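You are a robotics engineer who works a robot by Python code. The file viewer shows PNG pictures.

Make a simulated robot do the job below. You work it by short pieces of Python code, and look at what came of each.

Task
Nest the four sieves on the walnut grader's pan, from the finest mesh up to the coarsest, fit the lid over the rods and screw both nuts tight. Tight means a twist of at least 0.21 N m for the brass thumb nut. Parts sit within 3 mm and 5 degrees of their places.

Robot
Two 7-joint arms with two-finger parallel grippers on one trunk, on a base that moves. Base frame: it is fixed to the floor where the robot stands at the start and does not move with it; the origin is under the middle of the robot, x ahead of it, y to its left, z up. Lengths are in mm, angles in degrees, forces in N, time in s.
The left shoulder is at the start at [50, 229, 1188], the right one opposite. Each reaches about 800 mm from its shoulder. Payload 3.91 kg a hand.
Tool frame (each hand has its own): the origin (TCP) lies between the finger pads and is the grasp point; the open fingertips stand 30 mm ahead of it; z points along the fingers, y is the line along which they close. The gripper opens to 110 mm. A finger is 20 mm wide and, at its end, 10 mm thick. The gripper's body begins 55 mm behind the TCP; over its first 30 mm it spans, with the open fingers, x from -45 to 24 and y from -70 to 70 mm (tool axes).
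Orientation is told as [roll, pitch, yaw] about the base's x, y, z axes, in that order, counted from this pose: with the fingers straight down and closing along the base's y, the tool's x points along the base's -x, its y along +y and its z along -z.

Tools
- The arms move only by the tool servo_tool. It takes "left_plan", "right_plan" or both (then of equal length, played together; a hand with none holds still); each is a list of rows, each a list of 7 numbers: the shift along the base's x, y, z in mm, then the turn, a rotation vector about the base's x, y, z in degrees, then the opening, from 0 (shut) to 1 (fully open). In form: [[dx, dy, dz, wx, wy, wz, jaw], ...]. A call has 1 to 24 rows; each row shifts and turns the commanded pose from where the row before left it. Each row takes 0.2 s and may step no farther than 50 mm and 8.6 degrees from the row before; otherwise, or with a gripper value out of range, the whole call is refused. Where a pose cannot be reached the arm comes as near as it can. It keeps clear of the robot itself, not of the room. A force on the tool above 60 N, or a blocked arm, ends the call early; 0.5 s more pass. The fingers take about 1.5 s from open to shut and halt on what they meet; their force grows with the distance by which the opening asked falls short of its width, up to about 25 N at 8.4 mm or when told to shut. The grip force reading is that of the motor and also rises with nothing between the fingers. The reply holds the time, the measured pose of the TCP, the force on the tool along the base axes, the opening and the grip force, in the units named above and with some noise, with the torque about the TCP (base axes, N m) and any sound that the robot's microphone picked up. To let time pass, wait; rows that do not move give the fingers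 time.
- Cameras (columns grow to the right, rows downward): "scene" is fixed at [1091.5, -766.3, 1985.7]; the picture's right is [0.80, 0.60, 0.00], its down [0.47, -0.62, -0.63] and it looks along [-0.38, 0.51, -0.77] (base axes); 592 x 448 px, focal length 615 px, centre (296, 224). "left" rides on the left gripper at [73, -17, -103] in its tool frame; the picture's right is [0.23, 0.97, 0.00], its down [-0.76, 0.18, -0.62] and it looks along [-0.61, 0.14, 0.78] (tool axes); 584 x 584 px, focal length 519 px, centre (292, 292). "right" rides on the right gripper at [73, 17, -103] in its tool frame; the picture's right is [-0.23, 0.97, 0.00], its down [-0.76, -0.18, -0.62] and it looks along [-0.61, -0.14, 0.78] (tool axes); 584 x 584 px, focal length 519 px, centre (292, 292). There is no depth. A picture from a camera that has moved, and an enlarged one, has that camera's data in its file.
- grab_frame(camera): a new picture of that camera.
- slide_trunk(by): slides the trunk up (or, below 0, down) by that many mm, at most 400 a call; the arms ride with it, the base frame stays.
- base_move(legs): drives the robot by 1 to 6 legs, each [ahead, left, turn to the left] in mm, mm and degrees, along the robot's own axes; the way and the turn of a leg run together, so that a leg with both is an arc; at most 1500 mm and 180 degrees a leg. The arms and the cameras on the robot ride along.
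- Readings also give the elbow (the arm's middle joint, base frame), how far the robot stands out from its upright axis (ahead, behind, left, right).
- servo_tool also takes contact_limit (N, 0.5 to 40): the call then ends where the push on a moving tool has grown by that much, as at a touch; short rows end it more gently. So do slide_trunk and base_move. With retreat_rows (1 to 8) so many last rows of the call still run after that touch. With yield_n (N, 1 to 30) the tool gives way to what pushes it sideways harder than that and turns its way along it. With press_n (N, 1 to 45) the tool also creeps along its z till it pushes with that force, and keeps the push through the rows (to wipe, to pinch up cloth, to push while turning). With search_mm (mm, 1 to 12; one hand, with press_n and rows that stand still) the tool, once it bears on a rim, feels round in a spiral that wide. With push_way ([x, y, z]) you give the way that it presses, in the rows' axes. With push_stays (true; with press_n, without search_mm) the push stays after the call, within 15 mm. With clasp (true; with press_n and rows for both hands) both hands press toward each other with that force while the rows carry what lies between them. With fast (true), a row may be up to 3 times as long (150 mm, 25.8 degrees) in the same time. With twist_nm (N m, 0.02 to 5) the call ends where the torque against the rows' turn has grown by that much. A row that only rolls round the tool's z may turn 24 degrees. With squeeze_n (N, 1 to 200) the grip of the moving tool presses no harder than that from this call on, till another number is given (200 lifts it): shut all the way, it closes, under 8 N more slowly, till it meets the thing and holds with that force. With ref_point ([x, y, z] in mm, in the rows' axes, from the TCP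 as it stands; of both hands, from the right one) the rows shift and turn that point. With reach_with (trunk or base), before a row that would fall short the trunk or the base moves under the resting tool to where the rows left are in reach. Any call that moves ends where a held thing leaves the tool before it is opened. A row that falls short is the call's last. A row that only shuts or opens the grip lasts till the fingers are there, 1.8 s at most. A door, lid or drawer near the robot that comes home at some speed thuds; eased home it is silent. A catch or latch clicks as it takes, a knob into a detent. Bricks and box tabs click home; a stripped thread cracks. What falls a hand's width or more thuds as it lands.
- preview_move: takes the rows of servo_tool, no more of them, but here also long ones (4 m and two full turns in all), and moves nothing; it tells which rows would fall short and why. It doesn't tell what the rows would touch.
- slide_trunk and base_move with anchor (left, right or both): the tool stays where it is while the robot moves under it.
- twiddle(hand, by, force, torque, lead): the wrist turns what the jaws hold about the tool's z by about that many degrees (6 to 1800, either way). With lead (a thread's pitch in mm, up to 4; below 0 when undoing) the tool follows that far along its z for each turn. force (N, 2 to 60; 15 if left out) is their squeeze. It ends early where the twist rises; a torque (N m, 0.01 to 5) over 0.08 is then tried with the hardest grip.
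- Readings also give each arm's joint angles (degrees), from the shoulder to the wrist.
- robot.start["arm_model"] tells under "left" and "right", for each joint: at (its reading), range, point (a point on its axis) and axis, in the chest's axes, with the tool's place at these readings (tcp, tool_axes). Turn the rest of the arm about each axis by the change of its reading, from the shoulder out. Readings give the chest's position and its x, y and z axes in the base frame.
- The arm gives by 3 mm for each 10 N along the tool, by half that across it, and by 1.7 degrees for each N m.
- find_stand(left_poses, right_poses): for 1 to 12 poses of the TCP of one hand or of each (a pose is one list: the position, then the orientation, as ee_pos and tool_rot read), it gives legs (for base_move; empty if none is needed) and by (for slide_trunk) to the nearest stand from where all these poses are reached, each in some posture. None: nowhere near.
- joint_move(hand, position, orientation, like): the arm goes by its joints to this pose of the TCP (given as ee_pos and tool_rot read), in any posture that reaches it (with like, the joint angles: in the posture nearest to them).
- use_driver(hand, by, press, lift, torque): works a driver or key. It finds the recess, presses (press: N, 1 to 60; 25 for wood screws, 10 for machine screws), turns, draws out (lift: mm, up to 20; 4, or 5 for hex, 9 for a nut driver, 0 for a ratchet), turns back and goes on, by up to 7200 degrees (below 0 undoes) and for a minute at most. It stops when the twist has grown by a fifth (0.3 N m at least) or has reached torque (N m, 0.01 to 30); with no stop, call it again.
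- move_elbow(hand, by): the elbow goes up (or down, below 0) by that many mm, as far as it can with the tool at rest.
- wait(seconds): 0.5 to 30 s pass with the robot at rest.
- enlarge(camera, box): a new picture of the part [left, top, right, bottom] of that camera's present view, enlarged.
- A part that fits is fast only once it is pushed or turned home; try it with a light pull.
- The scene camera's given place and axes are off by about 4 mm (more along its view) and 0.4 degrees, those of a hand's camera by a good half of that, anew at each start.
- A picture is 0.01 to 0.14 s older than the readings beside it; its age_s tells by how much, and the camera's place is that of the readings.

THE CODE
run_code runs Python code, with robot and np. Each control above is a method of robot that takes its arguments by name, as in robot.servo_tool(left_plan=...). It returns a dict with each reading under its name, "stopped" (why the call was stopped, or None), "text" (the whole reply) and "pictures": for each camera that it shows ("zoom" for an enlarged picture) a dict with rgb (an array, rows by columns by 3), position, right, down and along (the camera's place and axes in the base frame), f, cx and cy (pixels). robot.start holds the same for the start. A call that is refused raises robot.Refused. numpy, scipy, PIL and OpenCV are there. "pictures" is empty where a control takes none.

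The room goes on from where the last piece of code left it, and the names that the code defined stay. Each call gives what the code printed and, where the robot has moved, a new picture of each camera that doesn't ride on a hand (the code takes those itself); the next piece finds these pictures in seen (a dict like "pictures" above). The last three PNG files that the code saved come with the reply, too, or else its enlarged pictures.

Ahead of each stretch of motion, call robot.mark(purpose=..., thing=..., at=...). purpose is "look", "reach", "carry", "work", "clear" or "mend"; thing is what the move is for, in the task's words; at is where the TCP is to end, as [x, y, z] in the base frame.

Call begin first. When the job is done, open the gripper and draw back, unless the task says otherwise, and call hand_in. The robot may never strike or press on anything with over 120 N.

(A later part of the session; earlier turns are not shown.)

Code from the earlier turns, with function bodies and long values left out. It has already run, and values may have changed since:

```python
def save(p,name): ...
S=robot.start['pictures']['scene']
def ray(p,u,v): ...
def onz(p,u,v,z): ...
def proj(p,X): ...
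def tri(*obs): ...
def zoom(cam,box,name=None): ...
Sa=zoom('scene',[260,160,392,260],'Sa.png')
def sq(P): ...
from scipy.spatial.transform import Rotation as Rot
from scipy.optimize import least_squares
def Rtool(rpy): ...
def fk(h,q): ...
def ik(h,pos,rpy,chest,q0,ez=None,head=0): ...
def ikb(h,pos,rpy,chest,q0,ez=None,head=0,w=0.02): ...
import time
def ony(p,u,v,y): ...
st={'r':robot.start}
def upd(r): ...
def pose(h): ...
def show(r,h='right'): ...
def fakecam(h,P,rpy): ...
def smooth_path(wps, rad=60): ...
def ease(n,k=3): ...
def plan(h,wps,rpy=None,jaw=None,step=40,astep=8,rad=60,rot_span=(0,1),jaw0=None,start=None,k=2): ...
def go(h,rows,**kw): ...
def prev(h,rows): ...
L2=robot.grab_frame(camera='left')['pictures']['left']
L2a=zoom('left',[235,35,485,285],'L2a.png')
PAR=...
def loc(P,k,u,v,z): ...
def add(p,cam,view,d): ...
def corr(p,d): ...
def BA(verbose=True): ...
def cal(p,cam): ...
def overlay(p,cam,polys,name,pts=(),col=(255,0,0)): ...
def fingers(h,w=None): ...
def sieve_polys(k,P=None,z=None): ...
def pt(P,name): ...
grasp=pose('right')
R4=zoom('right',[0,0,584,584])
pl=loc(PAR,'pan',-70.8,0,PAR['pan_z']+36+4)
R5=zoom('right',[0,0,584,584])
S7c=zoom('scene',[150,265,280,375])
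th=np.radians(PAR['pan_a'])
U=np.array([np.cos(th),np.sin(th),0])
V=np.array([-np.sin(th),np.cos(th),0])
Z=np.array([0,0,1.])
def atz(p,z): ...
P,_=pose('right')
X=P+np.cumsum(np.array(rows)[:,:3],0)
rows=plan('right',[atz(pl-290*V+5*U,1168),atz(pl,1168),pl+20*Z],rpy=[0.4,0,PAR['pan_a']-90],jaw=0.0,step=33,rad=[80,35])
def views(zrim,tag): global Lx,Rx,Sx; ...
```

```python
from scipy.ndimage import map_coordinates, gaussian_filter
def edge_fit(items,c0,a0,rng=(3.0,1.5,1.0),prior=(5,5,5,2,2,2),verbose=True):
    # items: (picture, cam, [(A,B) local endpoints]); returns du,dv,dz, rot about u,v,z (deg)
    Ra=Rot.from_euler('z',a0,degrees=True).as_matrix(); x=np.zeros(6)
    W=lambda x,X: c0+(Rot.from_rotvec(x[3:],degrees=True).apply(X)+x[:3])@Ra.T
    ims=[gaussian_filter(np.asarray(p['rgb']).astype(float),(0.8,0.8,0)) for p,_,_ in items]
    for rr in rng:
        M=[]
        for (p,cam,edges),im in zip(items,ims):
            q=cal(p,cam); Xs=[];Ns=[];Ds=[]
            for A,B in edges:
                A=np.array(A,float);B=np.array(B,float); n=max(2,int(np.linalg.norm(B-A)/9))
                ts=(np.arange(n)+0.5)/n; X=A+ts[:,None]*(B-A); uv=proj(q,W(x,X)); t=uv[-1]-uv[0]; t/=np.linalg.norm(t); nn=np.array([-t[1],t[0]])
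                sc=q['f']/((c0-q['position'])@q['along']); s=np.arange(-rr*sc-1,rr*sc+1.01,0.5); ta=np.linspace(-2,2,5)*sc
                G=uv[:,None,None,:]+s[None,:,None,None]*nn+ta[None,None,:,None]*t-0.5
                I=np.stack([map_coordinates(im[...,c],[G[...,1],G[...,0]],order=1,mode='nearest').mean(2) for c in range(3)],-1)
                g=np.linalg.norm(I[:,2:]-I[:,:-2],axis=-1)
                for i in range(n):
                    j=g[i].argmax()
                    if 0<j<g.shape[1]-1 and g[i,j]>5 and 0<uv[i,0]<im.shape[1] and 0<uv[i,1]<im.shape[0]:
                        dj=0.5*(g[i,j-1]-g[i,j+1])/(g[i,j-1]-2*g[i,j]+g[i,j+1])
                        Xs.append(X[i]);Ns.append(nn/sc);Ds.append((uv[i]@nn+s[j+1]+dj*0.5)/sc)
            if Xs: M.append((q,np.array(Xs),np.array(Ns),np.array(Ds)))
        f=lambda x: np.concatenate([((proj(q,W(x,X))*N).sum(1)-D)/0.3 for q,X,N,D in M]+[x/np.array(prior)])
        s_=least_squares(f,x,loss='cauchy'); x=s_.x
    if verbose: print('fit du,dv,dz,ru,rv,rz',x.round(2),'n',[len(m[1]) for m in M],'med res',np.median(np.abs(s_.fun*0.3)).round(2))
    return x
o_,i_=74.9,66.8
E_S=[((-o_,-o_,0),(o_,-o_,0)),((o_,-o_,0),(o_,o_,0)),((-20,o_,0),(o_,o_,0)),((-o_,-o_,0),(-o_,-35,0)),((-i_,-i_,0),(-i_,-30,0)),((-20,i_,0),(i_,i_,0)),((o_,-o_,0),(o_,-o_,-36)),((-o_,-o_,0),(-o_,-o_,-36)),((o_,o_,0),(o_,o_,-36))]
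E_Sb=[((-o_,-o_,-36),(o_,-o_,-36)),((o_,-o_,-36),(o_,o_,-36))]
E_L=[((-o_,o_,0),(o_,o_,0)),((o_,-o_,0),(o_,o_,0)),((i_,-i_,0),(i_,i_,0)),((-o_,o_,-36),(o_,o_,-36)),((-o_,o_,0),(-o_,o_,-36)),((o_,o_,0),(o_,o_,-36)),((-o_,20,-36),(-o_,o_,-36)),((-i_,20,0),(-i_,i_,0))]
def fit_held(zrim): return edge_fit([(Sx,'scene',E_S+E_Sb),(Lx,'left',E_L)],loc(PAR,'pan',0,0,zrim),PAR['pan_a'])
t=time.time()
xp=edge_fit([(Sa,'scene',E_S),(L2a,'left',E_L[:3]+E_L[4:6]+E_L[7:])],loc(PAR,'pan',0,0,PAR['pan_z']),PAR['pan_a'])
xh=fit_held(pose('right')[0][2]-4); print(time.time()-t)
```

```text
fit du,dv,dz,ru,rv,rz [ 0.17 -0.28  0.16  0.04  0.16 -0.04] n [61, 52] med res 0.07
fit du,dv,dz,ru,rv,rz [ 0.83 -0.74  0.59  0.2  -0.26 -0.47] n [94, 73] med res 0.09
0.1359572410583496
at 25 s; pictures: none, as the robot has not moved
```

```python
def seat_rows(xh,dz,xp=np.array([0.1,-0.2,0,0,0,0])):
    d=xp-xh; w=d[3]*U*0.7+d[4]*V*0.7+d[5]*Z
    sh=d[0]*U+d[1]*V-np.cross(np.radians(d[5])*Z,70.8*U)
    rows=[list(sh-5*Z)+list(w)+[0.0]]
    rest=dz-5
    for f_ in (0.3,0.28,0.2,0.12,0.1): rows.append([0,0,-rest*f_,0,0,0,0.0])
    return [[float(a) for a in r_] for r_ in rows]
r=go('right',seat_rows(xh,21.3),contact_limit=6)
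views(PAR['pan_z']+36,'x'); xh=fit_held(PAR['pan_z']+36)
```

```text
t 26.6 stop None | pos [501.6, 28.6, 950.2] rot [0.4, -0.2, -84.1] F [0.0, 0.2, -1.6] T [0.05, 0.19, -0.01] w 7.9 gf 25.0 q [109.4, 1.1, -116.5, 106.4, -77.1, 60.7, 1.4] elb [511.6, -232.9, 1282.1] chest [166.9, -16.9, 1187.7]
fit du,dv,dz,ru,rv,rz [-0.65 -0.31  0.77 -0.16 -0.26  0.02] n [94, 70] med res 0.08
at 27 s; pictures: scene, Sx.png, Lx.png, Rx.png
```

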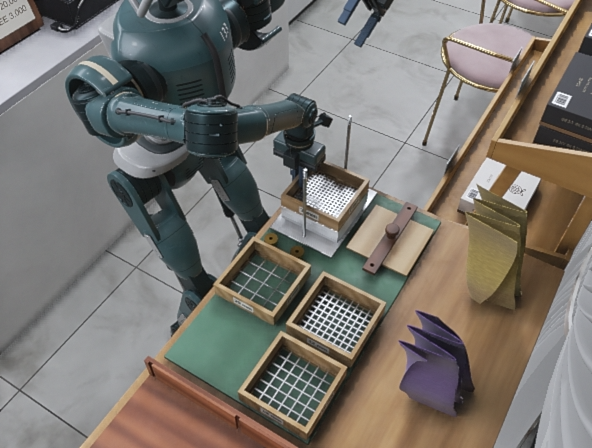

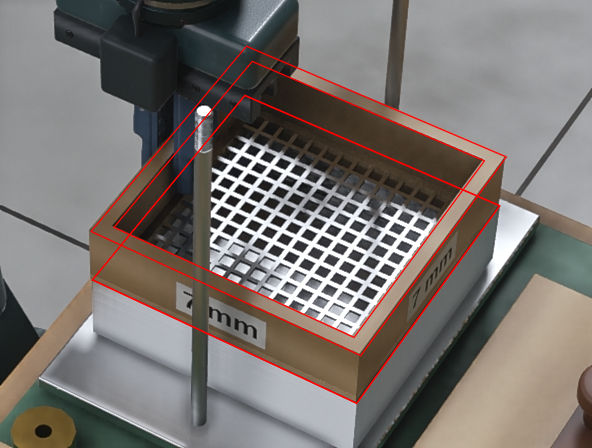

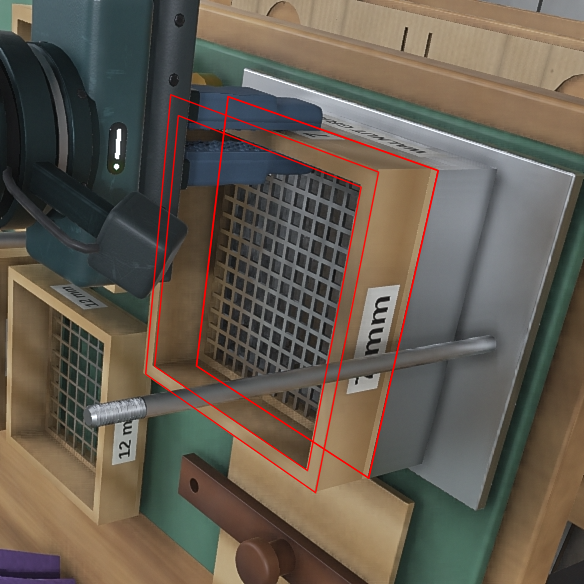

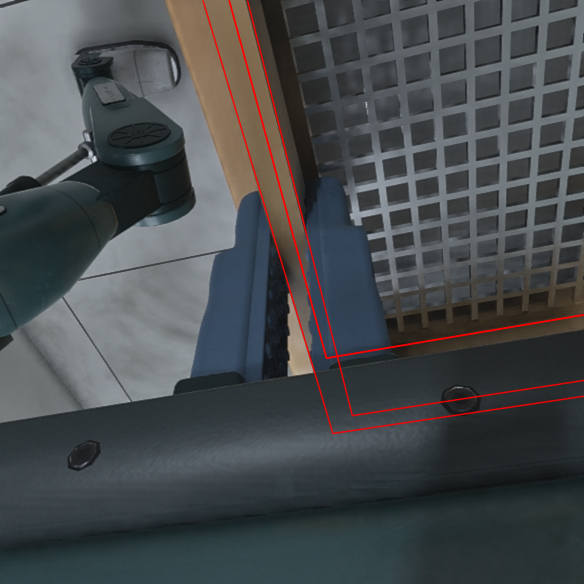

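```python
HB={'body':((-24,24),(-70,70),(-108,-55)),'box':((-46,-24),(-20,20),(-112,-70)),'cam':((55,95),(-2,38),(-132,-90)),'camarm':((20,70),(-3,25),(-135,-110))}
def boxpolys(h):
    P,rp=pose(h); R=Rtool(rp); out=[]
    for (x,y,z) in HB.values():
        for zz in z: out.append([P+R@np.array([a,b,zz]) for a,b in((x[0],y[0]),(x[0],y[1]),(x[1],y[1]),(x[1],y[0]))])
    for zz in(-115,-140): out.append([P+R@np.array([35*np.cos(t),35*np.sin(t),zz]) for t in np.linspace(0,6.28,30)])
    _,_,pts,axs=fk(h,st['r'][h+'_joint angles']); w=P+R@[0,0,-190]; a=axs[5]; b=R[:,2]; c=np.cross(a,b)
    for s in(-40,40): out.append([w+s*a+35*(np.cos(t)*b+np.sin(t)*c) for t in np.linspace(0,6.28,30)])
    return out
Sg=zoom('scene',[235,70,375,200]); overlay(Sg,'scene',boxpolys('right'),'Sg.png')
Lg=zoom('left',[0,0,350,350]); overlay(Lg,'left',boxpolys('right'),'Lg.png')
```

```text
at 27 s; pictures: Sg.png, Lg.png
```

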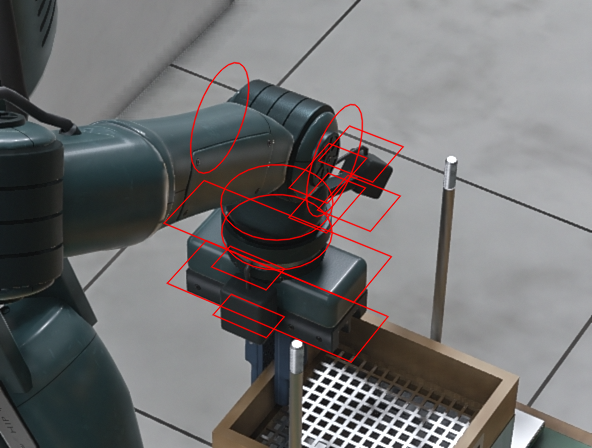

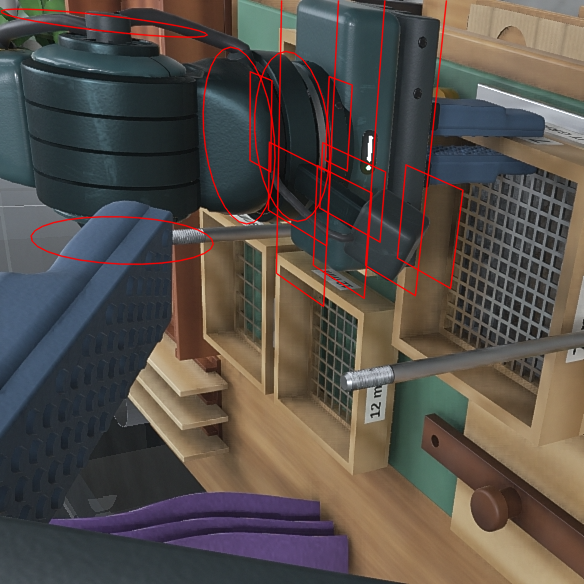

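```python
def obstacles(ztop,rods=(-1,1)):
    X=[loc(PAR,'pan',0,s*96,z) for s in rods for z in np.arange(870,1090,4)]; rad=[4]*len(X)
    if ztop:
        for z in np.append(np.arange(875,ztop,12),ztop):
            for t in np.linspace(-75,75,21):
                X+=[loc(PAR,'pan',t,-75,z),loc(PAR,'pan',t,75,z),loc(PAR,'pan',75,t,z),loc(PAR,'pan',-75,t,z)]; rad+=[0]*4
    return np.array(X),np.array(rad)
def clear_at(h,P,R,obs,w=30,extra={}):
    X,rad=obs; Y=(X-P)@R
    if h=='left': Y=Y*[1,-1,1]
    out={}
    for k,b in {**HB,'fing':((-11,11),(-w/2-17,w/2+17),(-55,30)),**extra}.items():
        b=np.array(b,float); out[k]=(np.linalg.norm(np.maximum(0,np.maximum(b[:,0]-Y,Y-b[:,1])),axis=1)-rad).min()
    rr=np.hypot(Y[:,0],Y[:,1])
    out['ring']=(np.hypot(np.maximum(0,rr-36),np.maximum(0,np.abs(Y[:,2]+135)-30))-rad).min()
    out['wrist']=(np.hypot(np.maximum(0,rr-44),np.maximum(0,np.abs(Y[:,2]+190)-30))-rad).min()
    return out
def check(h,rows,obs,w=30,extra={},start=None):
    P,rp=pose(h) if start is None else start; P=P.copy(); R=Rtool(rp); res=[]
    for row in rows:
        best=(1e9,'')
        for _ in range(3):
            P=P+np.array(row[:3])/3; R=Rot.from_rotvec(np.array(row[3:6])/3,degrees=True).as_matrix()@R
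            c=clear_at(h,P,R,obs,w,extra); k=min(c,key=c.get); best=min(best,(round(c[k]),k))
        res.append(best)
    print('clear',res); return min(res)[0]
P,_=pose('right')
g=loc(PAR,'12',-70.8,0,PAR['zs']+4)
wps=[atz(P,1085),atz(P-150*V+40*U,1085),atz(g,1030),g+50*Z]
rows=plan('right',wps,rpy=[0,0,PAR['12_a']-90],jaw=0.22,step=38,rad=[70,70,50])
m=check('right',rows,obstacles(None)); prev('right',rows)
if m>12:
    r=go('right',[[0.4,0,-1.2,0,0,0,0.0]])
    robot.mark(purpose='clear',thing='7 mm sieve',at=atz(P,1020).tolist())
    r=go('right',[[0,0,0,0,0,0,0.22]])
    robot.mark(purpose='reach',thing='12 mm sieve',at=g.tolist())
    r=go('right',plan('right',wps,rpy=[0,0,PAR['12_a']-90],jaw=0.22,step=38,rad=[70,70,50])); print(g)
    R6=zoom('right',[0,0,584,584]); overlay(R6,'right',sieve_polys('12')+sieve_polys('29')+fingers('right'),'R6.png')
    L6=zoom('left',[90,0,420,330]); overlay(L6,'left',sieve_polys('12')+sieve_polys('pan',z=PAR['pan_z']+36),'L6.png')
```

```text
clear [(31, 'cam'), (31, 'cam'), (33, 'cam'), (54, 'cam'), (45, 'fing'), (15, 'fing'), (6, 'fing'), (15, 'fing'), (46, 'fing'), (65, 'cam'), (67, 'cam'), (83, 'cam'), (101, 'cam'), (111, 'cam'), (113, 'cam')]
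15 every row is in reach
at 27 s; pictures: scene
```

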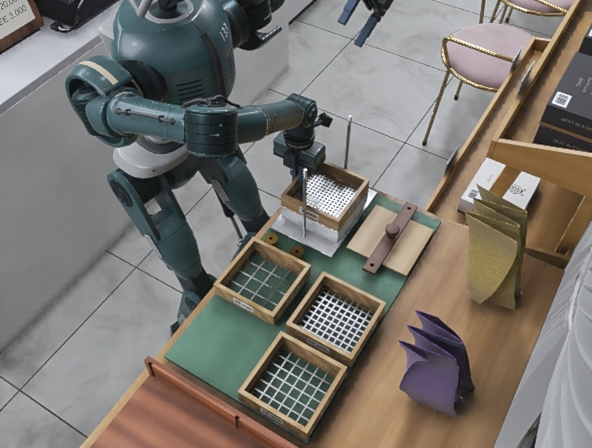

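```python
wps=[atz(P,1085),atz(P-180*V+10*U,1085),atz(g,1030),g+50*Z]
rows=plan('right',wps,rpy=[0,0,PAR['12_a']-90],jaw=0.22,step=38,rad=[70,70,50])
m=check('right',rows,obstacles(None)); prev('right',rows)
if m>15:
    r=go('right',[[0.4,0,-1.2,0,0,0,0.0]])
    robot.mark(purpose='clear',thing='7 mm sieve',at=atz(P,1020).tolist())
    r=go('right',[[0,0,0,0,0,0,0.22]])
    robot.mark(purpose='reach',thing='12 mm sieve',at=g.tolist())
    r=go('right',plan('right',wps,rpy=[0,0,PAR['12_a']-90],jaw=0.22,step=38,rad=[70,70,50])); print(g)
    R6=zoom('right',[0,0,584,584]); overlay(R6,'right',sieve_polys('12')+sieve_polys('29')+fingers('right'),'R6.png')
    L6=zoom('left',[90,0,420,330]); overlay(L6,'left',sieve_polys('12')+sieve_polys('pan',z=PAR['pan_z']+36),'L6.png')
```

```text
clear [(31, 'cam'), (31, 'cam'), (32, 'cam'), (53, 'cam'), (52, 'fing'), (32, 'fing'), (30, 'fing'), (33, 'fing'), (53, 'fing'), (68, 'cam'), (64, 'cam'), (67, 'cam'), (84, 'cam'), (101, 'cam'), (112, 'cam'), (113, 'cam')]
16 every row is in reach
t 26.9 stop None | pos [501.6, 28.5, 950.1] rot [0.4, -0.2, -84.1] F [-0.3, -0.4, 3.6] T [-0.26, 0.16, -0.03] w 7.9 gf 24.4 q [109.4, 1.2, -116.5, 106.4, -77.1, 60.7, 1.4] elb [514.3, -232.6, 1281.9] chest [166.8, -17.1, 1187.7]
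t 27.9 stop None | pos [501.6, 28.5, 950.3] rot [0.3, -0.3, -84.3] F [0.2, 0.5, -0.4] T [-0.01, -0.04, -0.02] w 24.1 gf 0.1 q [109.4, 1.1, -116.5, 106.3, -76.9, 60.9, 1.4] elb [512.6, -233.8, 1283.0] chest [166.8, -17.0, 1187.7]
t 31.6 stop None | pos [699.3, -207.4, 953.6] rot [0.3, 0.1, -84.2] F [0.2, -0.2, -0.2] T [0.02, 0.0, 0.01] w 24.1 gf 0.0 q [102.5, 32.1, -117.9, 82.6, -76.1, 70.6, -50.5] elb [483.3, -398.2, 1236.9] chest [168.3, -16.2, 1187.4]
[ 699.27 -207.97  906.63]
at 32 s; pictures: scene, R6.png, L6.png
```

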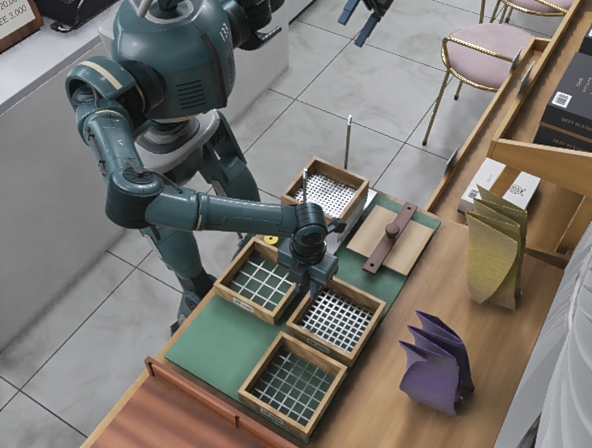

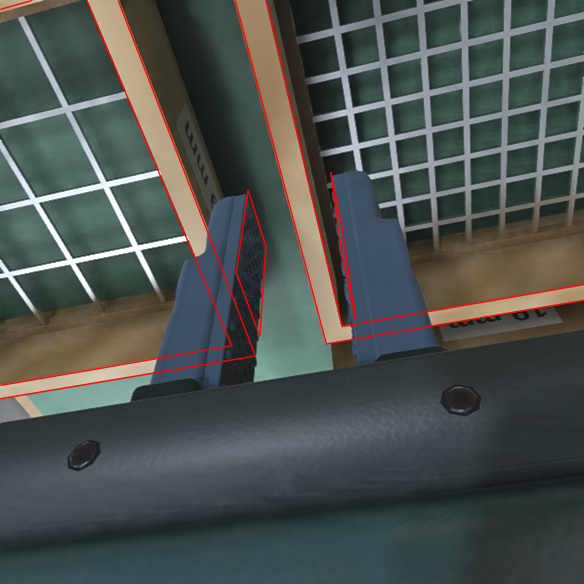

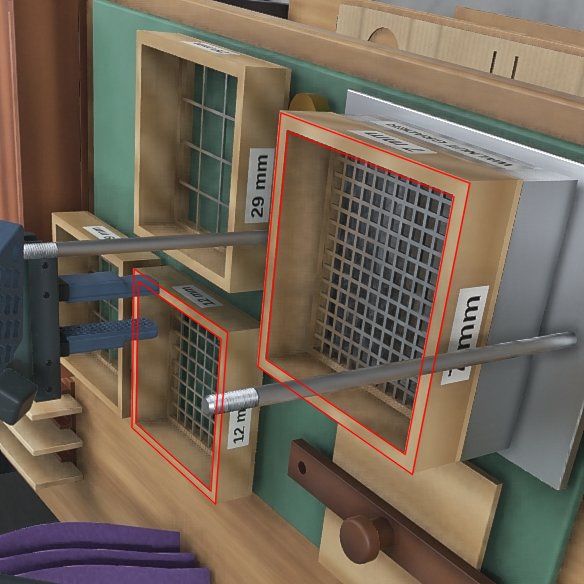

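```python
HELD={'held':((-75,75),(-4,146),(4,47))}
r=go('right',plan('right',[g],rpy=[0,0,PAR['12_a']-90],jaw=0.22,step=15))
assert not r['stopped'] and abs(r['right_ft_force'][2])<3
r=go('right',[[0,0,0,0,0,0,0.0]]); gz=pose('right')[0][2]-PAR['zs']
assert 6<r['right_grip_width']<10
def carry(n,name,mid):
    global pl
    pl=loc(PAR,'pan',-70.8,0,PAR['pan_z']+36*n+gz); P,_=pose('right')
    rows=plan('right',[P+90*Z,atz(pl+mid,1168),atz(pl,1168),pl+18*Z],rpy=[0.2,0,PAR['pan_a']-90],jaw=0.0,step=37,rad=[45,70,35])
    m=check('right',rows,obstacles(None),w=8,extra=HELD); prev('right',rows)
    if m>=12:
        robot.mark(purpose='carry',thing=name,at=pl.tolist())
        r=go('right',rows); print(pl)
        views(pose('right')[0][2]-gz,'x'); return fit_held(pose('right')[0][2]-gz)
xh=carry(2,'12 mm sieve',-215*V+90*U)
```

```text
t 32.9 stop None | pos [699.8, -209.1, 906.5] rot [-0.2, 0.1, -84.2] F [0.8, -0.4, -0.2] T [0.01, 0.01, 0.03] w 24.1 gf 0.1 q [97.2, 30.8, -119.0, 79.9, -78.6, 66.7, -50.8] elb [493.4, -389.6, 1211.7] chest [168.4, -16.1, 1187.5]
t 33.7 stop None | pos [699.8, -209.2, 906.5] rot [-0.1, -0.1, -84.2] F [-0.2, -0.2, 0.1] T [-0.01, -0.04, -0.02] w 7.4 gf 25.0 q [97.2, 30.9, -119.0, 80.0, -78.7, 66.6, -50.7] elb [493.4, -389.6, 1211.7] chest [168.3, -16.2, 1187.5]
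clear [(114, 'cam'), (114, 'cam'), (111, 'cam'), (104, 'cam'), (97, 'held'), (82, 'held'), (67, 'held'), (47, 'held'), (30, 'held'), (27, 'held'), (31, 'held'), (31, 'held'), (31, 'held'), (31, 'held'), (22, 'held'), (16, 'held'), (17, 'held'), (17, 'held'), (17, 'held'), (17, 'held')]
20 every row is in reach
t 38.2 stop None | pos [504.0, 27.2, 1004.7] rot [-0.3, 0.1, -84.3] F [-0.2, -0.1, -1.9] T [-0.02, 0.12, -0.03] w 7.4 gf 25.2 q [117.3, 2.6, -113.5, 106.5, -67.2, 63.1, -3.4] elb [495.8, -241.8, 1323.7] chest [168.4, -16.2, 1187.9]
[503.12  27.57 985.77]
fit du,dv,dz,ru,rv,rz [0.68 2.6  0.1  0.21 0.24 0.02] n [87, 74] med res 0.09
at 38 s; pictures: scene, Sx.png, Lx.png, Rx.png
```

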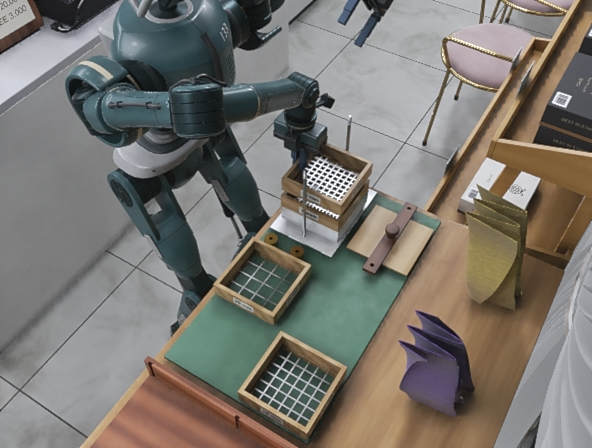

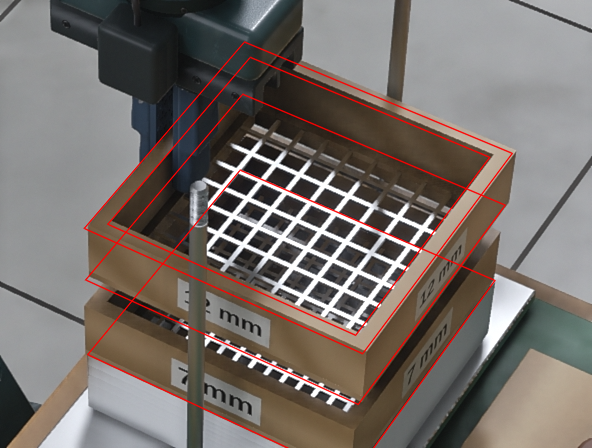

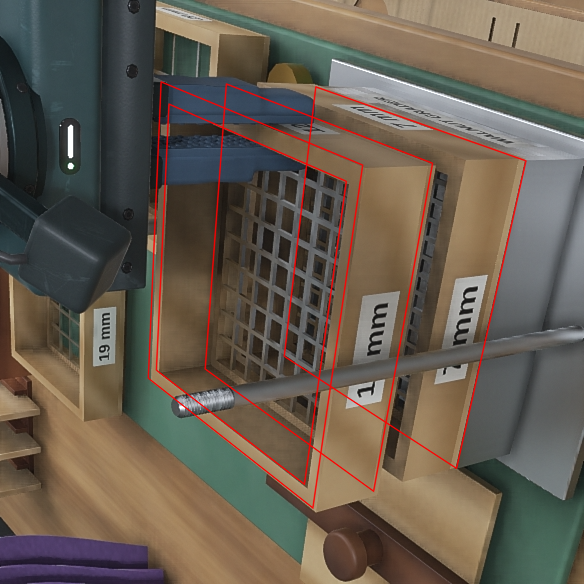

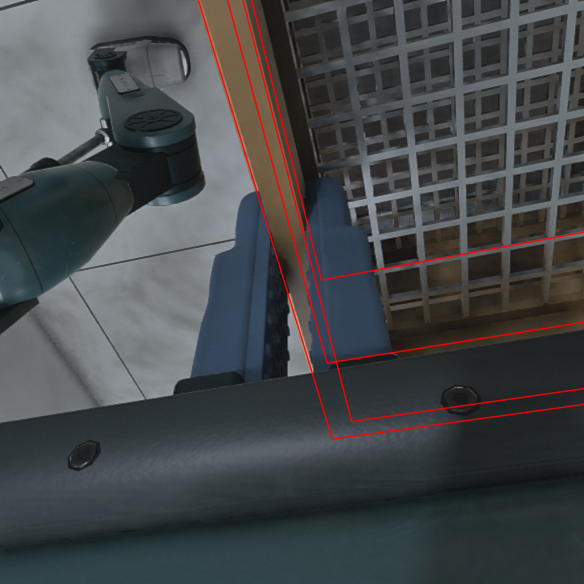

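```python
def seat(n,xh,xp):
    dz=pose('right')[0][2]-gz+xh[2]-(PAR['pan_z']+36*n+0.3)
    r=go('right',seat_rows(xh,dz+0.8,np.array(xp)),contact_limit=6)
    views(PAR['pan_z']+36*n,'x'); return fit_held(PAR['pan_z']+36*n)
xs=seat(2,xh,[-0.2,-0.3,0,0,0,0])
```

```text
t 39.8 stop None | pos [502.1, 24.8, 985.3] rot [0.4, 0.0, -84.3] F [0.7, -0.2, 2.2] T [-0.04, 0.15, 0.01] w 7.4 gf 25.1 q [115.9, 2.2, -115.7, 107.5, -70.1, 60.8, -1.7] elb [500.8, -241.3, 1317.6] chest [167.4, -18.0, 1188.3]
fit du,dv,dz,ru,rv,rz [-0.56 -1.33  0.61  0.02 -0.32  0.01] n [81, 71] med res 0.08
at 40 s; pictures: scene, Sx.png, Lx.png, Rx.png
```

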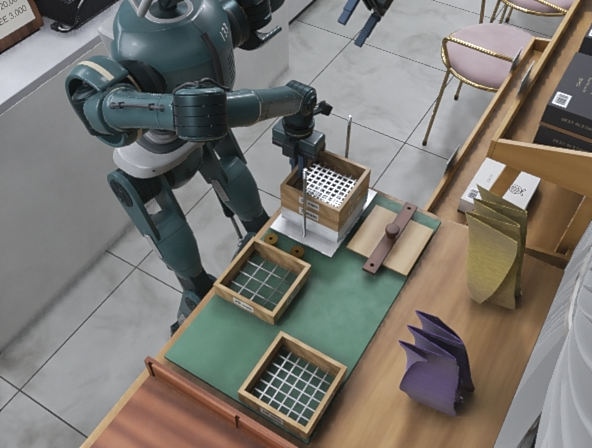

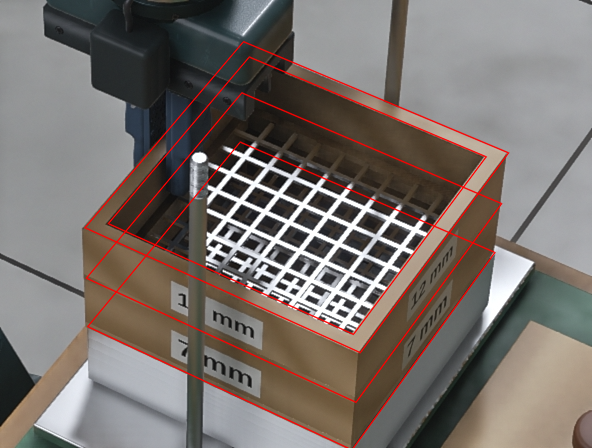

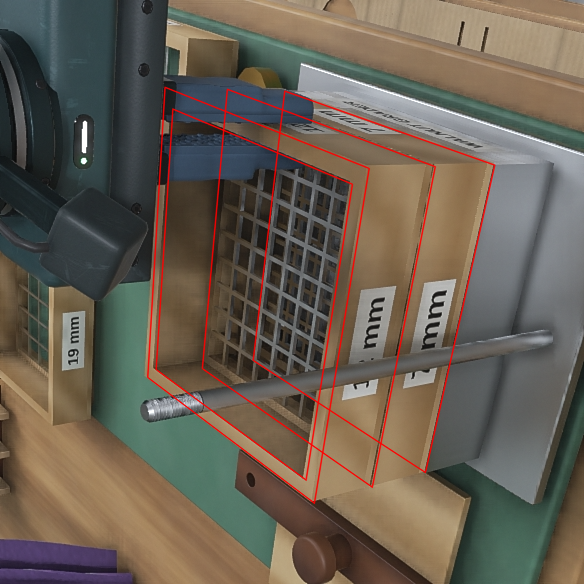

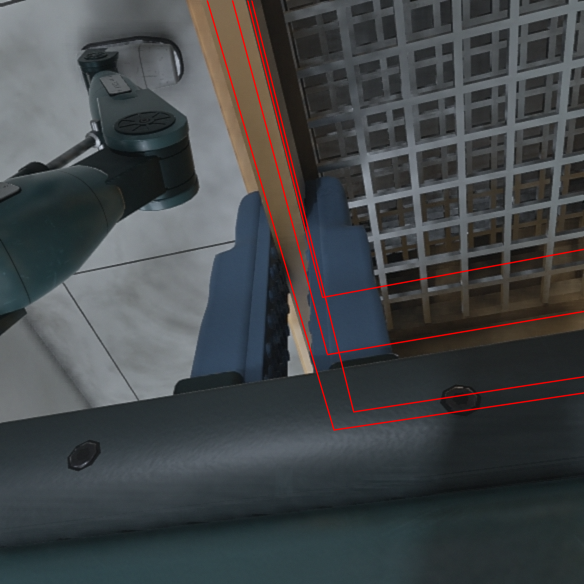

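```python
P,_=pose('right')
g=loc(PAR,'19',-70.8,1.0,PAR['zs']+4)
wps=[atz(P,1090),atz(P-190*V+10*U,1090),atz(g,1040),g+52*Z]
mk=lambda: plan('right',wps,rpy=[0,0,PAR['19_a']-90],jaw=0.24,step=42,rad=[70,80,60])
m=check('right',mk(),obstacles(None)); prev('right',mk())
if m>15:
    robot.mark(purpose='clear',thing='12 mm sieve',at=atz(P,1050).tolist())
    r=go('right',[[0,0,0,0,0,0,0.24]])
    robot.mark(purpose='reach',thing='19 mm sieve',at=g.tolist())
    r=go('right',mk()); print(g)
    R7=zoom('right',[0,0,584,584]); overlay(R7,'right',sieve_polys('19')+fingers('right'),'R6.png')
    views_=zoom('left',[90,0,420,330]); overlay(views_,'left',sieve_polys('19')+sieve_polys('pan',z=PAR['pan_z']+72),'L6.png')
    Sx=zoom('scene',[265,140,385,236]); Lx=views_
    E_Lall=E_L+[((-o_,-o_,0),(o_,-o_,0)),((-i_,-i_,0),(-i_,20,0)),((-i_,i_,0),(i_,i_,0))]
    x2=edge_fit([(Sx,'scene',E_S),(Lx,'left',E_Lall)],loc(PAR,'pan',0,0,PAR['pan_z']+72),PAR['pan_a'])
```

```text
clear [(31, 'cam'), (34, 'cam'), (57, 'cam'), (46, 'fing'), (31, 'fing'), (30, 'fing'), (44, 'fing'), (74, 'fing'), (87, 'cam'), (98, 'cam'), (116, 'cam'), (141, 'cam'), (171, 'cam'), (204, 'cam'), (231, 'cam'), (245, 'cam'), (247, 'cam')]
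17 every row is in reach
t 40.8 stop None | pos [502.0, 24.8, 985.5] rot [0.2, -0.1, -84.3] F [-0.1, 0.5, -0.1] T [0.01, -0.04, 0.0] w 26.9 gf 0.0 q [115.9, 2.2, -115.6, 107.5, -69.9, 60.9, -1.8] elb [500.8, -241.3, 1317.6] chest [167.5, -18.0, 1188.2]
t 44.7 stop None | pos [717.9, -374.5, 956.5] rot [0.2, 0.2, -84.1] F [-0.3, -0.1, -0.6] T [-0.03, -0.03, -0.02] w 26.9 gf 0.0 q [104.2, 45.7, -123.0, 71.6, -72.5, 71.9, -75.7] elb [441.3, -458.8, 1232.5] chest [167.5, -18.1, 1187.9]
[ 715.82 -374.93  906.63]
fit du,dv,dz,ru,rv,rz [-0.66 -1.48  0.35 -0.02 -0.04 -0.  ] n [71, 109] med res 0.08
at 45 s; pictures: scene, R6.png, L6.png
```

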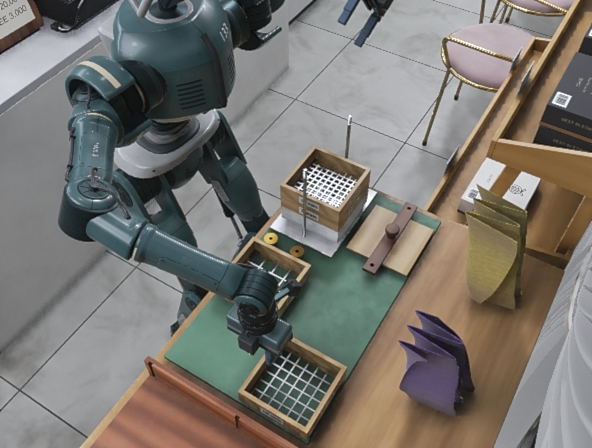

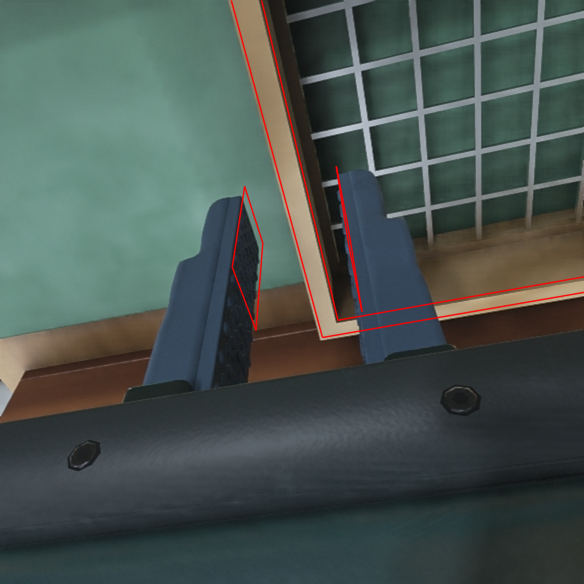

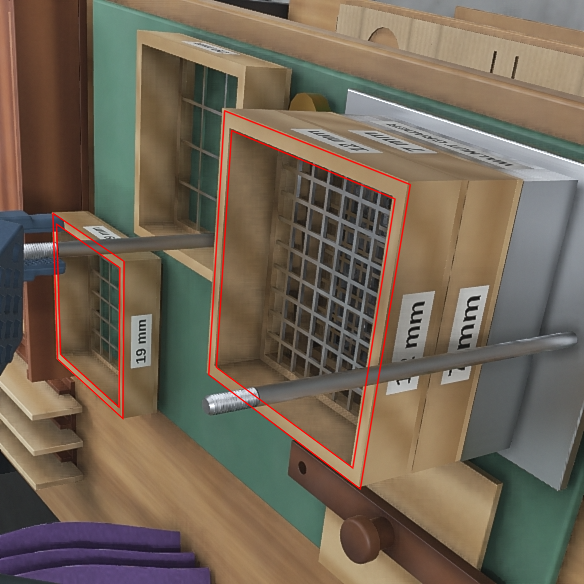

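```python
r=go('right',plan('right',[g],rpy=[0,0,PAR['19_a']-90],jaw=0.24,step=15))
assert not r['stopped'] and abs(r['right_ft_force'][2])<3
r=go('right',[[0,0,0,0,0,0,0.0]]); gz=pose('right')[0][2]-PAR['zs']
assert 6<r['right_grip_width']<10
xh=carry(3,'19 mm sieve',-235*V+105*U)
```

```text
t 46.1 stop None | pos [712.7, -376.3, 908.1] rot [0.2, 0.2, -84.2] F [-0.6, 0.9, 0.4] T [0.02, -0.01, 0.0] w 26.9 gf 0.1 q [98.4, 45.2, -123.2, 70.5, -74.1, 66.6, -75.6] elb [446.4, -455.6, 1208.6] chest [167.6, -17.9, 1187.9]
t 46.8 stop None | pos [712.8, -376.2, 908.2] rot [-0.2, 0.0, -84.2] F [-0.3, -0.1, 0.0] T [0.0, -0.02, 0.02] w 7.8 gf 25.1 q [98.4, 44.9, -123.3, 70.3, -74.1, 67.0, -75.6] elb [445.1, -452.8, 1211.8] chest [167.5, -17.9, 1187.9]
clear [(247, 'cam'), (247, 'cam'), (241, 'cam'), (223, 'cam'), (200, 'cam'), (181, 'cam'), (156, 'held'), (129, 'held'), (100, 'held'), (71, 'held'), (45, 'held'), (31, 'held'), (31, 'held'), (31, 'held'), (31, 'held'), (31, 'held'), (24, 'held'), (15, 'held'), (17, 'held'), (17, 'held'), (17, 'held')]
21 every row is in reach
t 51.5 stop None | pos [503.2, 26.8, 1040.5] rot [0.2, 0.0, -84.2] F [-0.9, 0.4, -1.9] T [0.0, 0.09, -0.02] w 7.7 gf 25.3 q [123.5, 3.3, -112.8, 106.2, -60.4, 64.1, -6.9] elb [480.5, -245.3, 1354.2] chest [167.6, -17.9, 1188.0]
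[ 503.12   27.57 1023.47]
fit du,dv,dz,ru,rv,rz [ 1.65 -0.61  1.49  0.1  -0.11  0.05] n [97, 75] med res 0.08
at 52 s; pictures: scene, Sx.png, Lx.png, Rx.png
```

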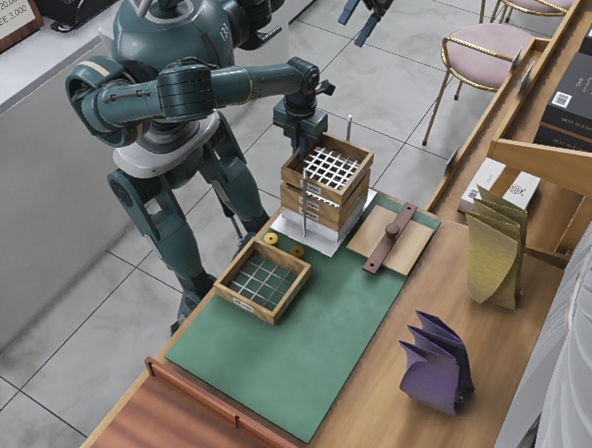

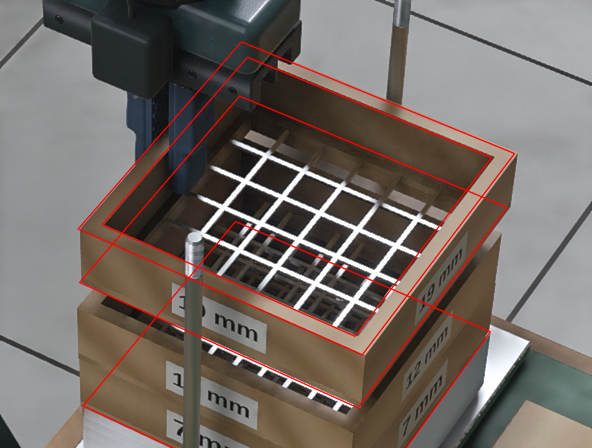

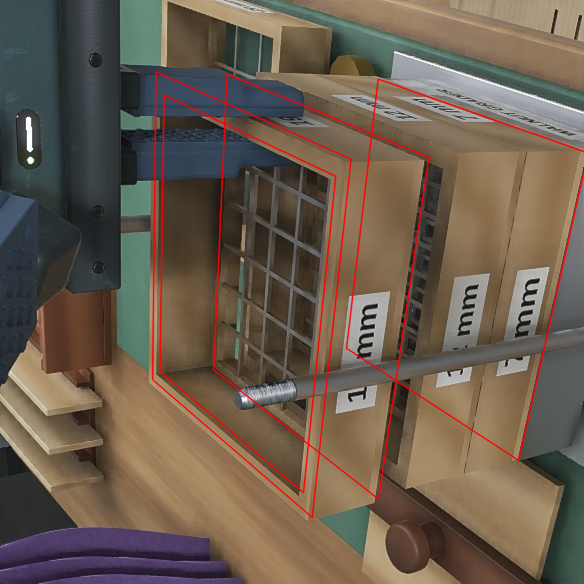

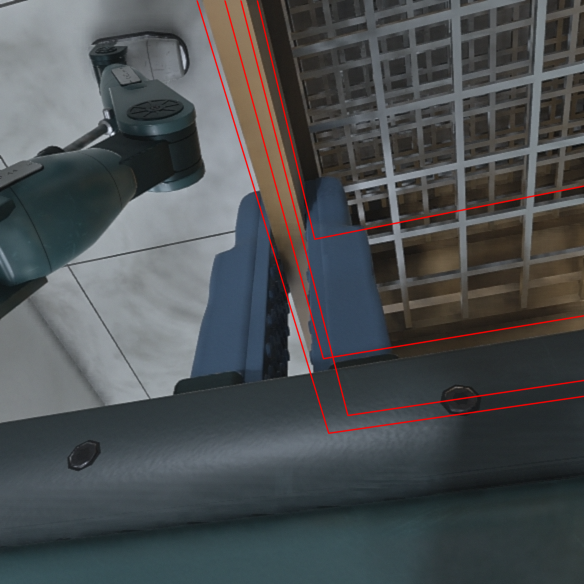

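```python
xs=seat(3,xh,[-0.1,-0.7,0,0,0,0])
```

```text
t 53.0 stop stopped in row 5 (right hand): the force on the tool changed by as much as was asked; the commanded pose now lies on the row's line, as far along as the tool got | pos [501.9, 28.8, 1028.8] rot [0.2, 0.0, -84.1] F [0.0, -0.1, -1.2] T [0.0, 0.12, -0.01] w 7.7 gf 24.9 q [122.5, 2.6, -113.8, 106.6, -61.8, 62.6, -5.8] elb [483.6, -243.5, 1348.6] chest [167.6, -17.9, 1188.0]
fit du,dv,dz,ru,rv,rz [-2.09 -0.84  0.36 -0.28 -0.02 -0.16] n [71, 33] med res 0.13
at 53 s; pictures: scene, Sx.png, Lx.png, Rx.png
```

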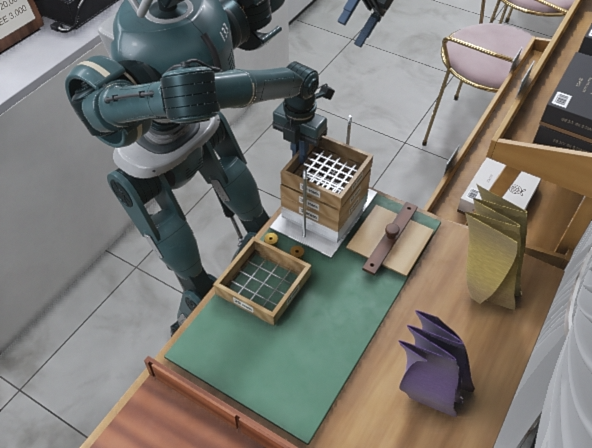

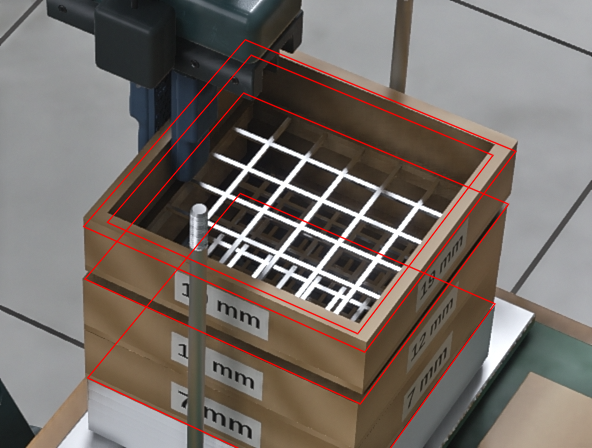

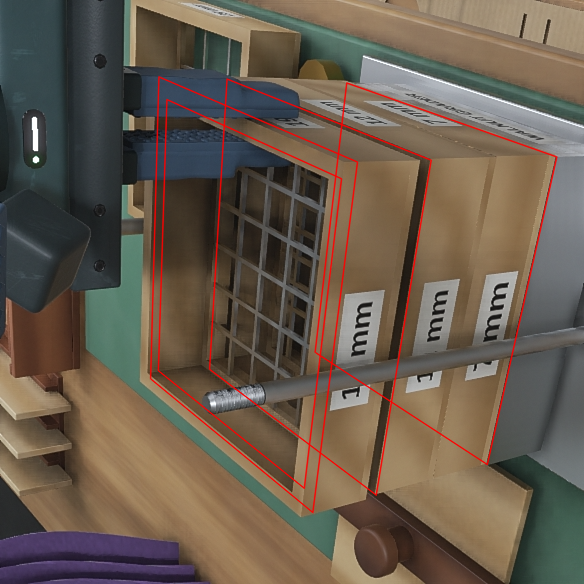

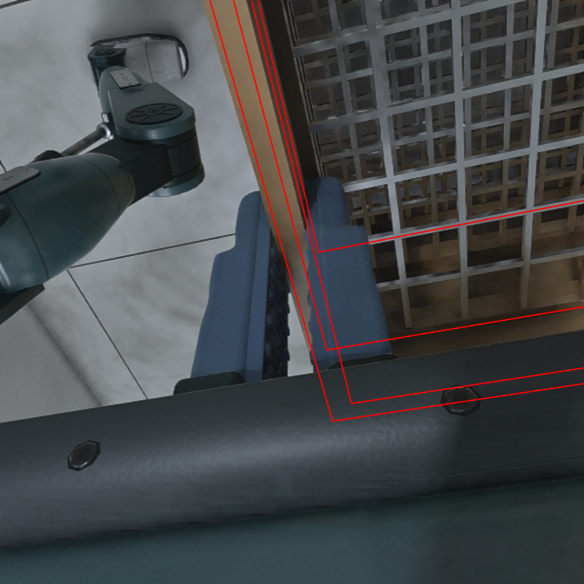

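```python
xh=fit_held(PAR['pan_z']+108+6)
E_Sv=[e for e in E_S if e[0][2]!=e[1][2]]
xl=edge_fit([(Sx,'scene',E_S[:2]+E_Sv),(Lx,'left',[E_L[0],E_L[3],E_L[4],E_L[5]])],loc(PAR,'pan',0,0,PAR['pan_z']+72),PAR['pan_a'],rng=(2,1.2,1))
c=proj(cal(L2,'left'),loc(PAR,'pan',-75,75,985)); a=zoom('left',[int(c[0]-49),int(c[1]-49),int(c[0]+49),int(c[1]+49)],'a.png')
c=proj(cal(S,'scene'),loc(PAR,'pan',75,75,985)); a=zoom('scene',[int(c[0]-75),int(c[1]-30),int(c[0]+23),int(c[1]+44)],'b.png')
c=proj(cal(S,'scene'),loc(PAR,'pan',-75,-75,985)); a=zoom('scene',[int(c[0]-23),int(c[1]-30),int(c[0]+75),int(c[1]+44)],'c.png')
```

```text
fit du,dv,dz,ru,rv,rz [ 0.07  0.47  0.33  0.17 -0.24  0.06] n [93, 74] med res 0.09
fit du,dv,dz,ru,rv,rz [-0.61 -0.51  0.32  0.08 -0.01 -0.22] n [38, 34] med res 0.03
at 53 s; pictures: a.png, b.png, c.png
```

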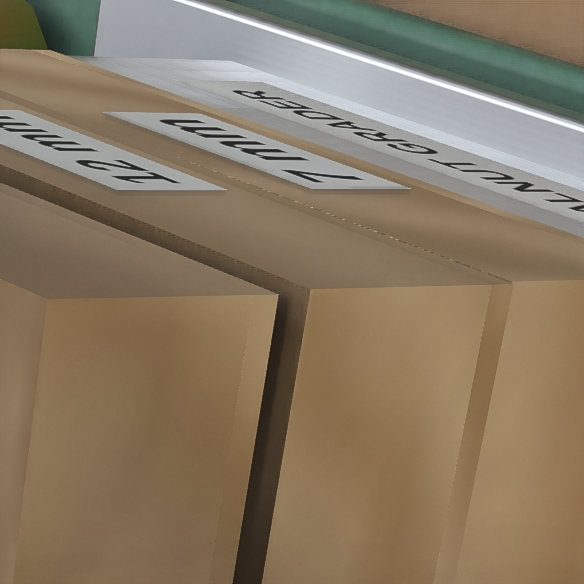

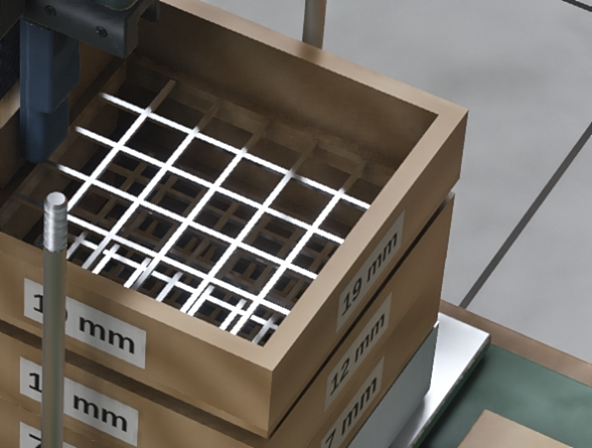

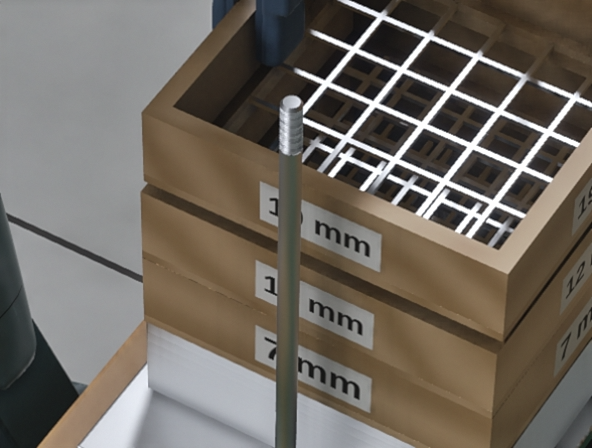

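```python
sh=-0.4*U-1.3*V
rows=[[float(sh[0]),float(sh[1]),0.3,0,0,0,0.0],[0,0,-1,0,0,0,0.0],[0,0,-2.5,0,0,0,0.0],[0,0,-2,0,0,0,0.0],[0,0,-1.5,0,0,0,0.0]]
r=go('right',rows,contact_limit=6)
views(PAR['pan_z']+108,'x'); xs=fit_held(PAR['pan_z']+108)
```

```text
t 54.5 stop None | pos [501.2, 26.3, 1022.4] rot [0.2, -0.1, -84.1] F [-0.6, 1.1, 0.8] T [-0.06, 0.1, 0.04] w 7.7 gf 25.8 q [122.1, 2.6, -114.5, 107.2, -62.6, 62.0, -5.4] elb [485.4, -244.8, 1346.1] chest [167.6, -17.9, 1188.0]
fit du,dv,dz,ru,rv,rz [-1.03 -1.82  0.55  0.02 -0.16  0.14] n [90, 75] med res 0.1
at 54 s; pictures: scene, Sx.png, Lx.png, Rx.png
```

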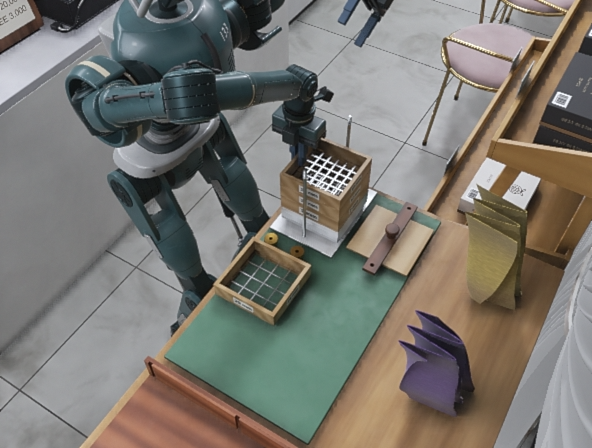

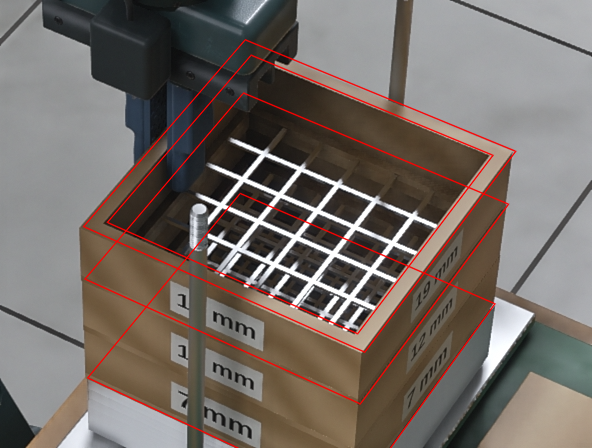

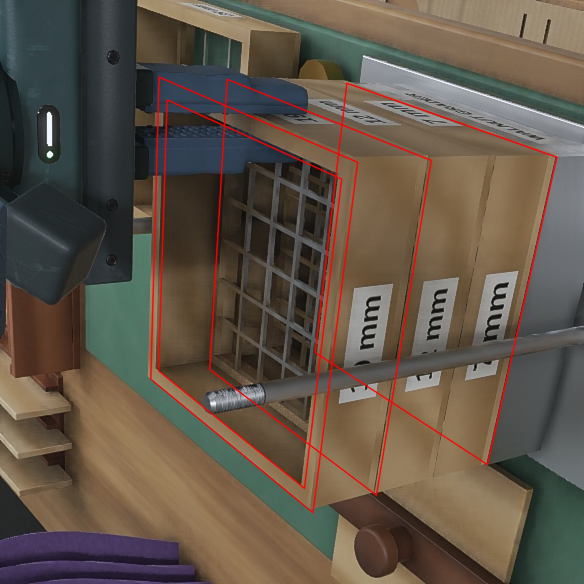

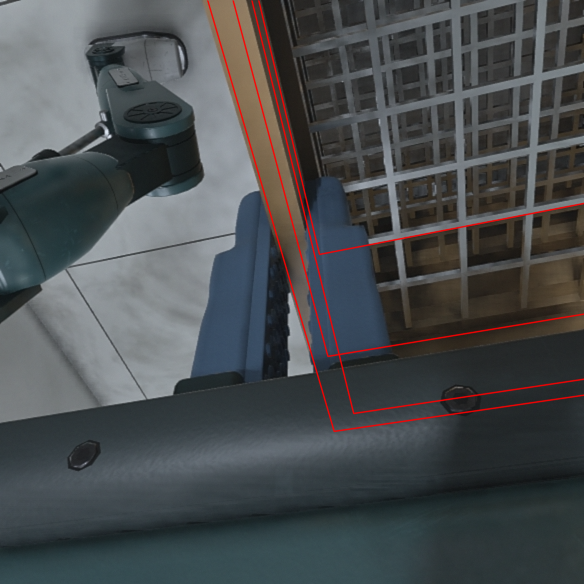

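```python
sh=0.9*U+1.3*V
r=go('right',[[float(sh[0]),float(sh[1]),0.2,0,0,0,0.0]])
views(PAR['pan_z']+108,'x'); xs=fit_held(PAR['pan_z']+108)
import os
for f_ in ('Rx.png','Lx.png'): os.remove(f_)
```

```text
t 54.9 stop None | pos [501.3, 28.7, 1022.6] rot [0.1, -0.1, -84.2] F [-1.0, -1.2, 0.6] T [-0.1, 0.14, 0.03] w 7.7 gf 25.3 q [121.9, 2.3, -114.4, 106.7, -62.5, 62.1, -5.5] elb [485.2, -243.4, 1345.4] chest [167.5, -18.1, 1188.0]
fit du,dv,dz,ru,rv,rz [-0.01 -0.79  0.26 -0.04 -0.15 -0.02] n [78, 69] med res 0.11
at 55 s; pictures: scene, Sx.png
```

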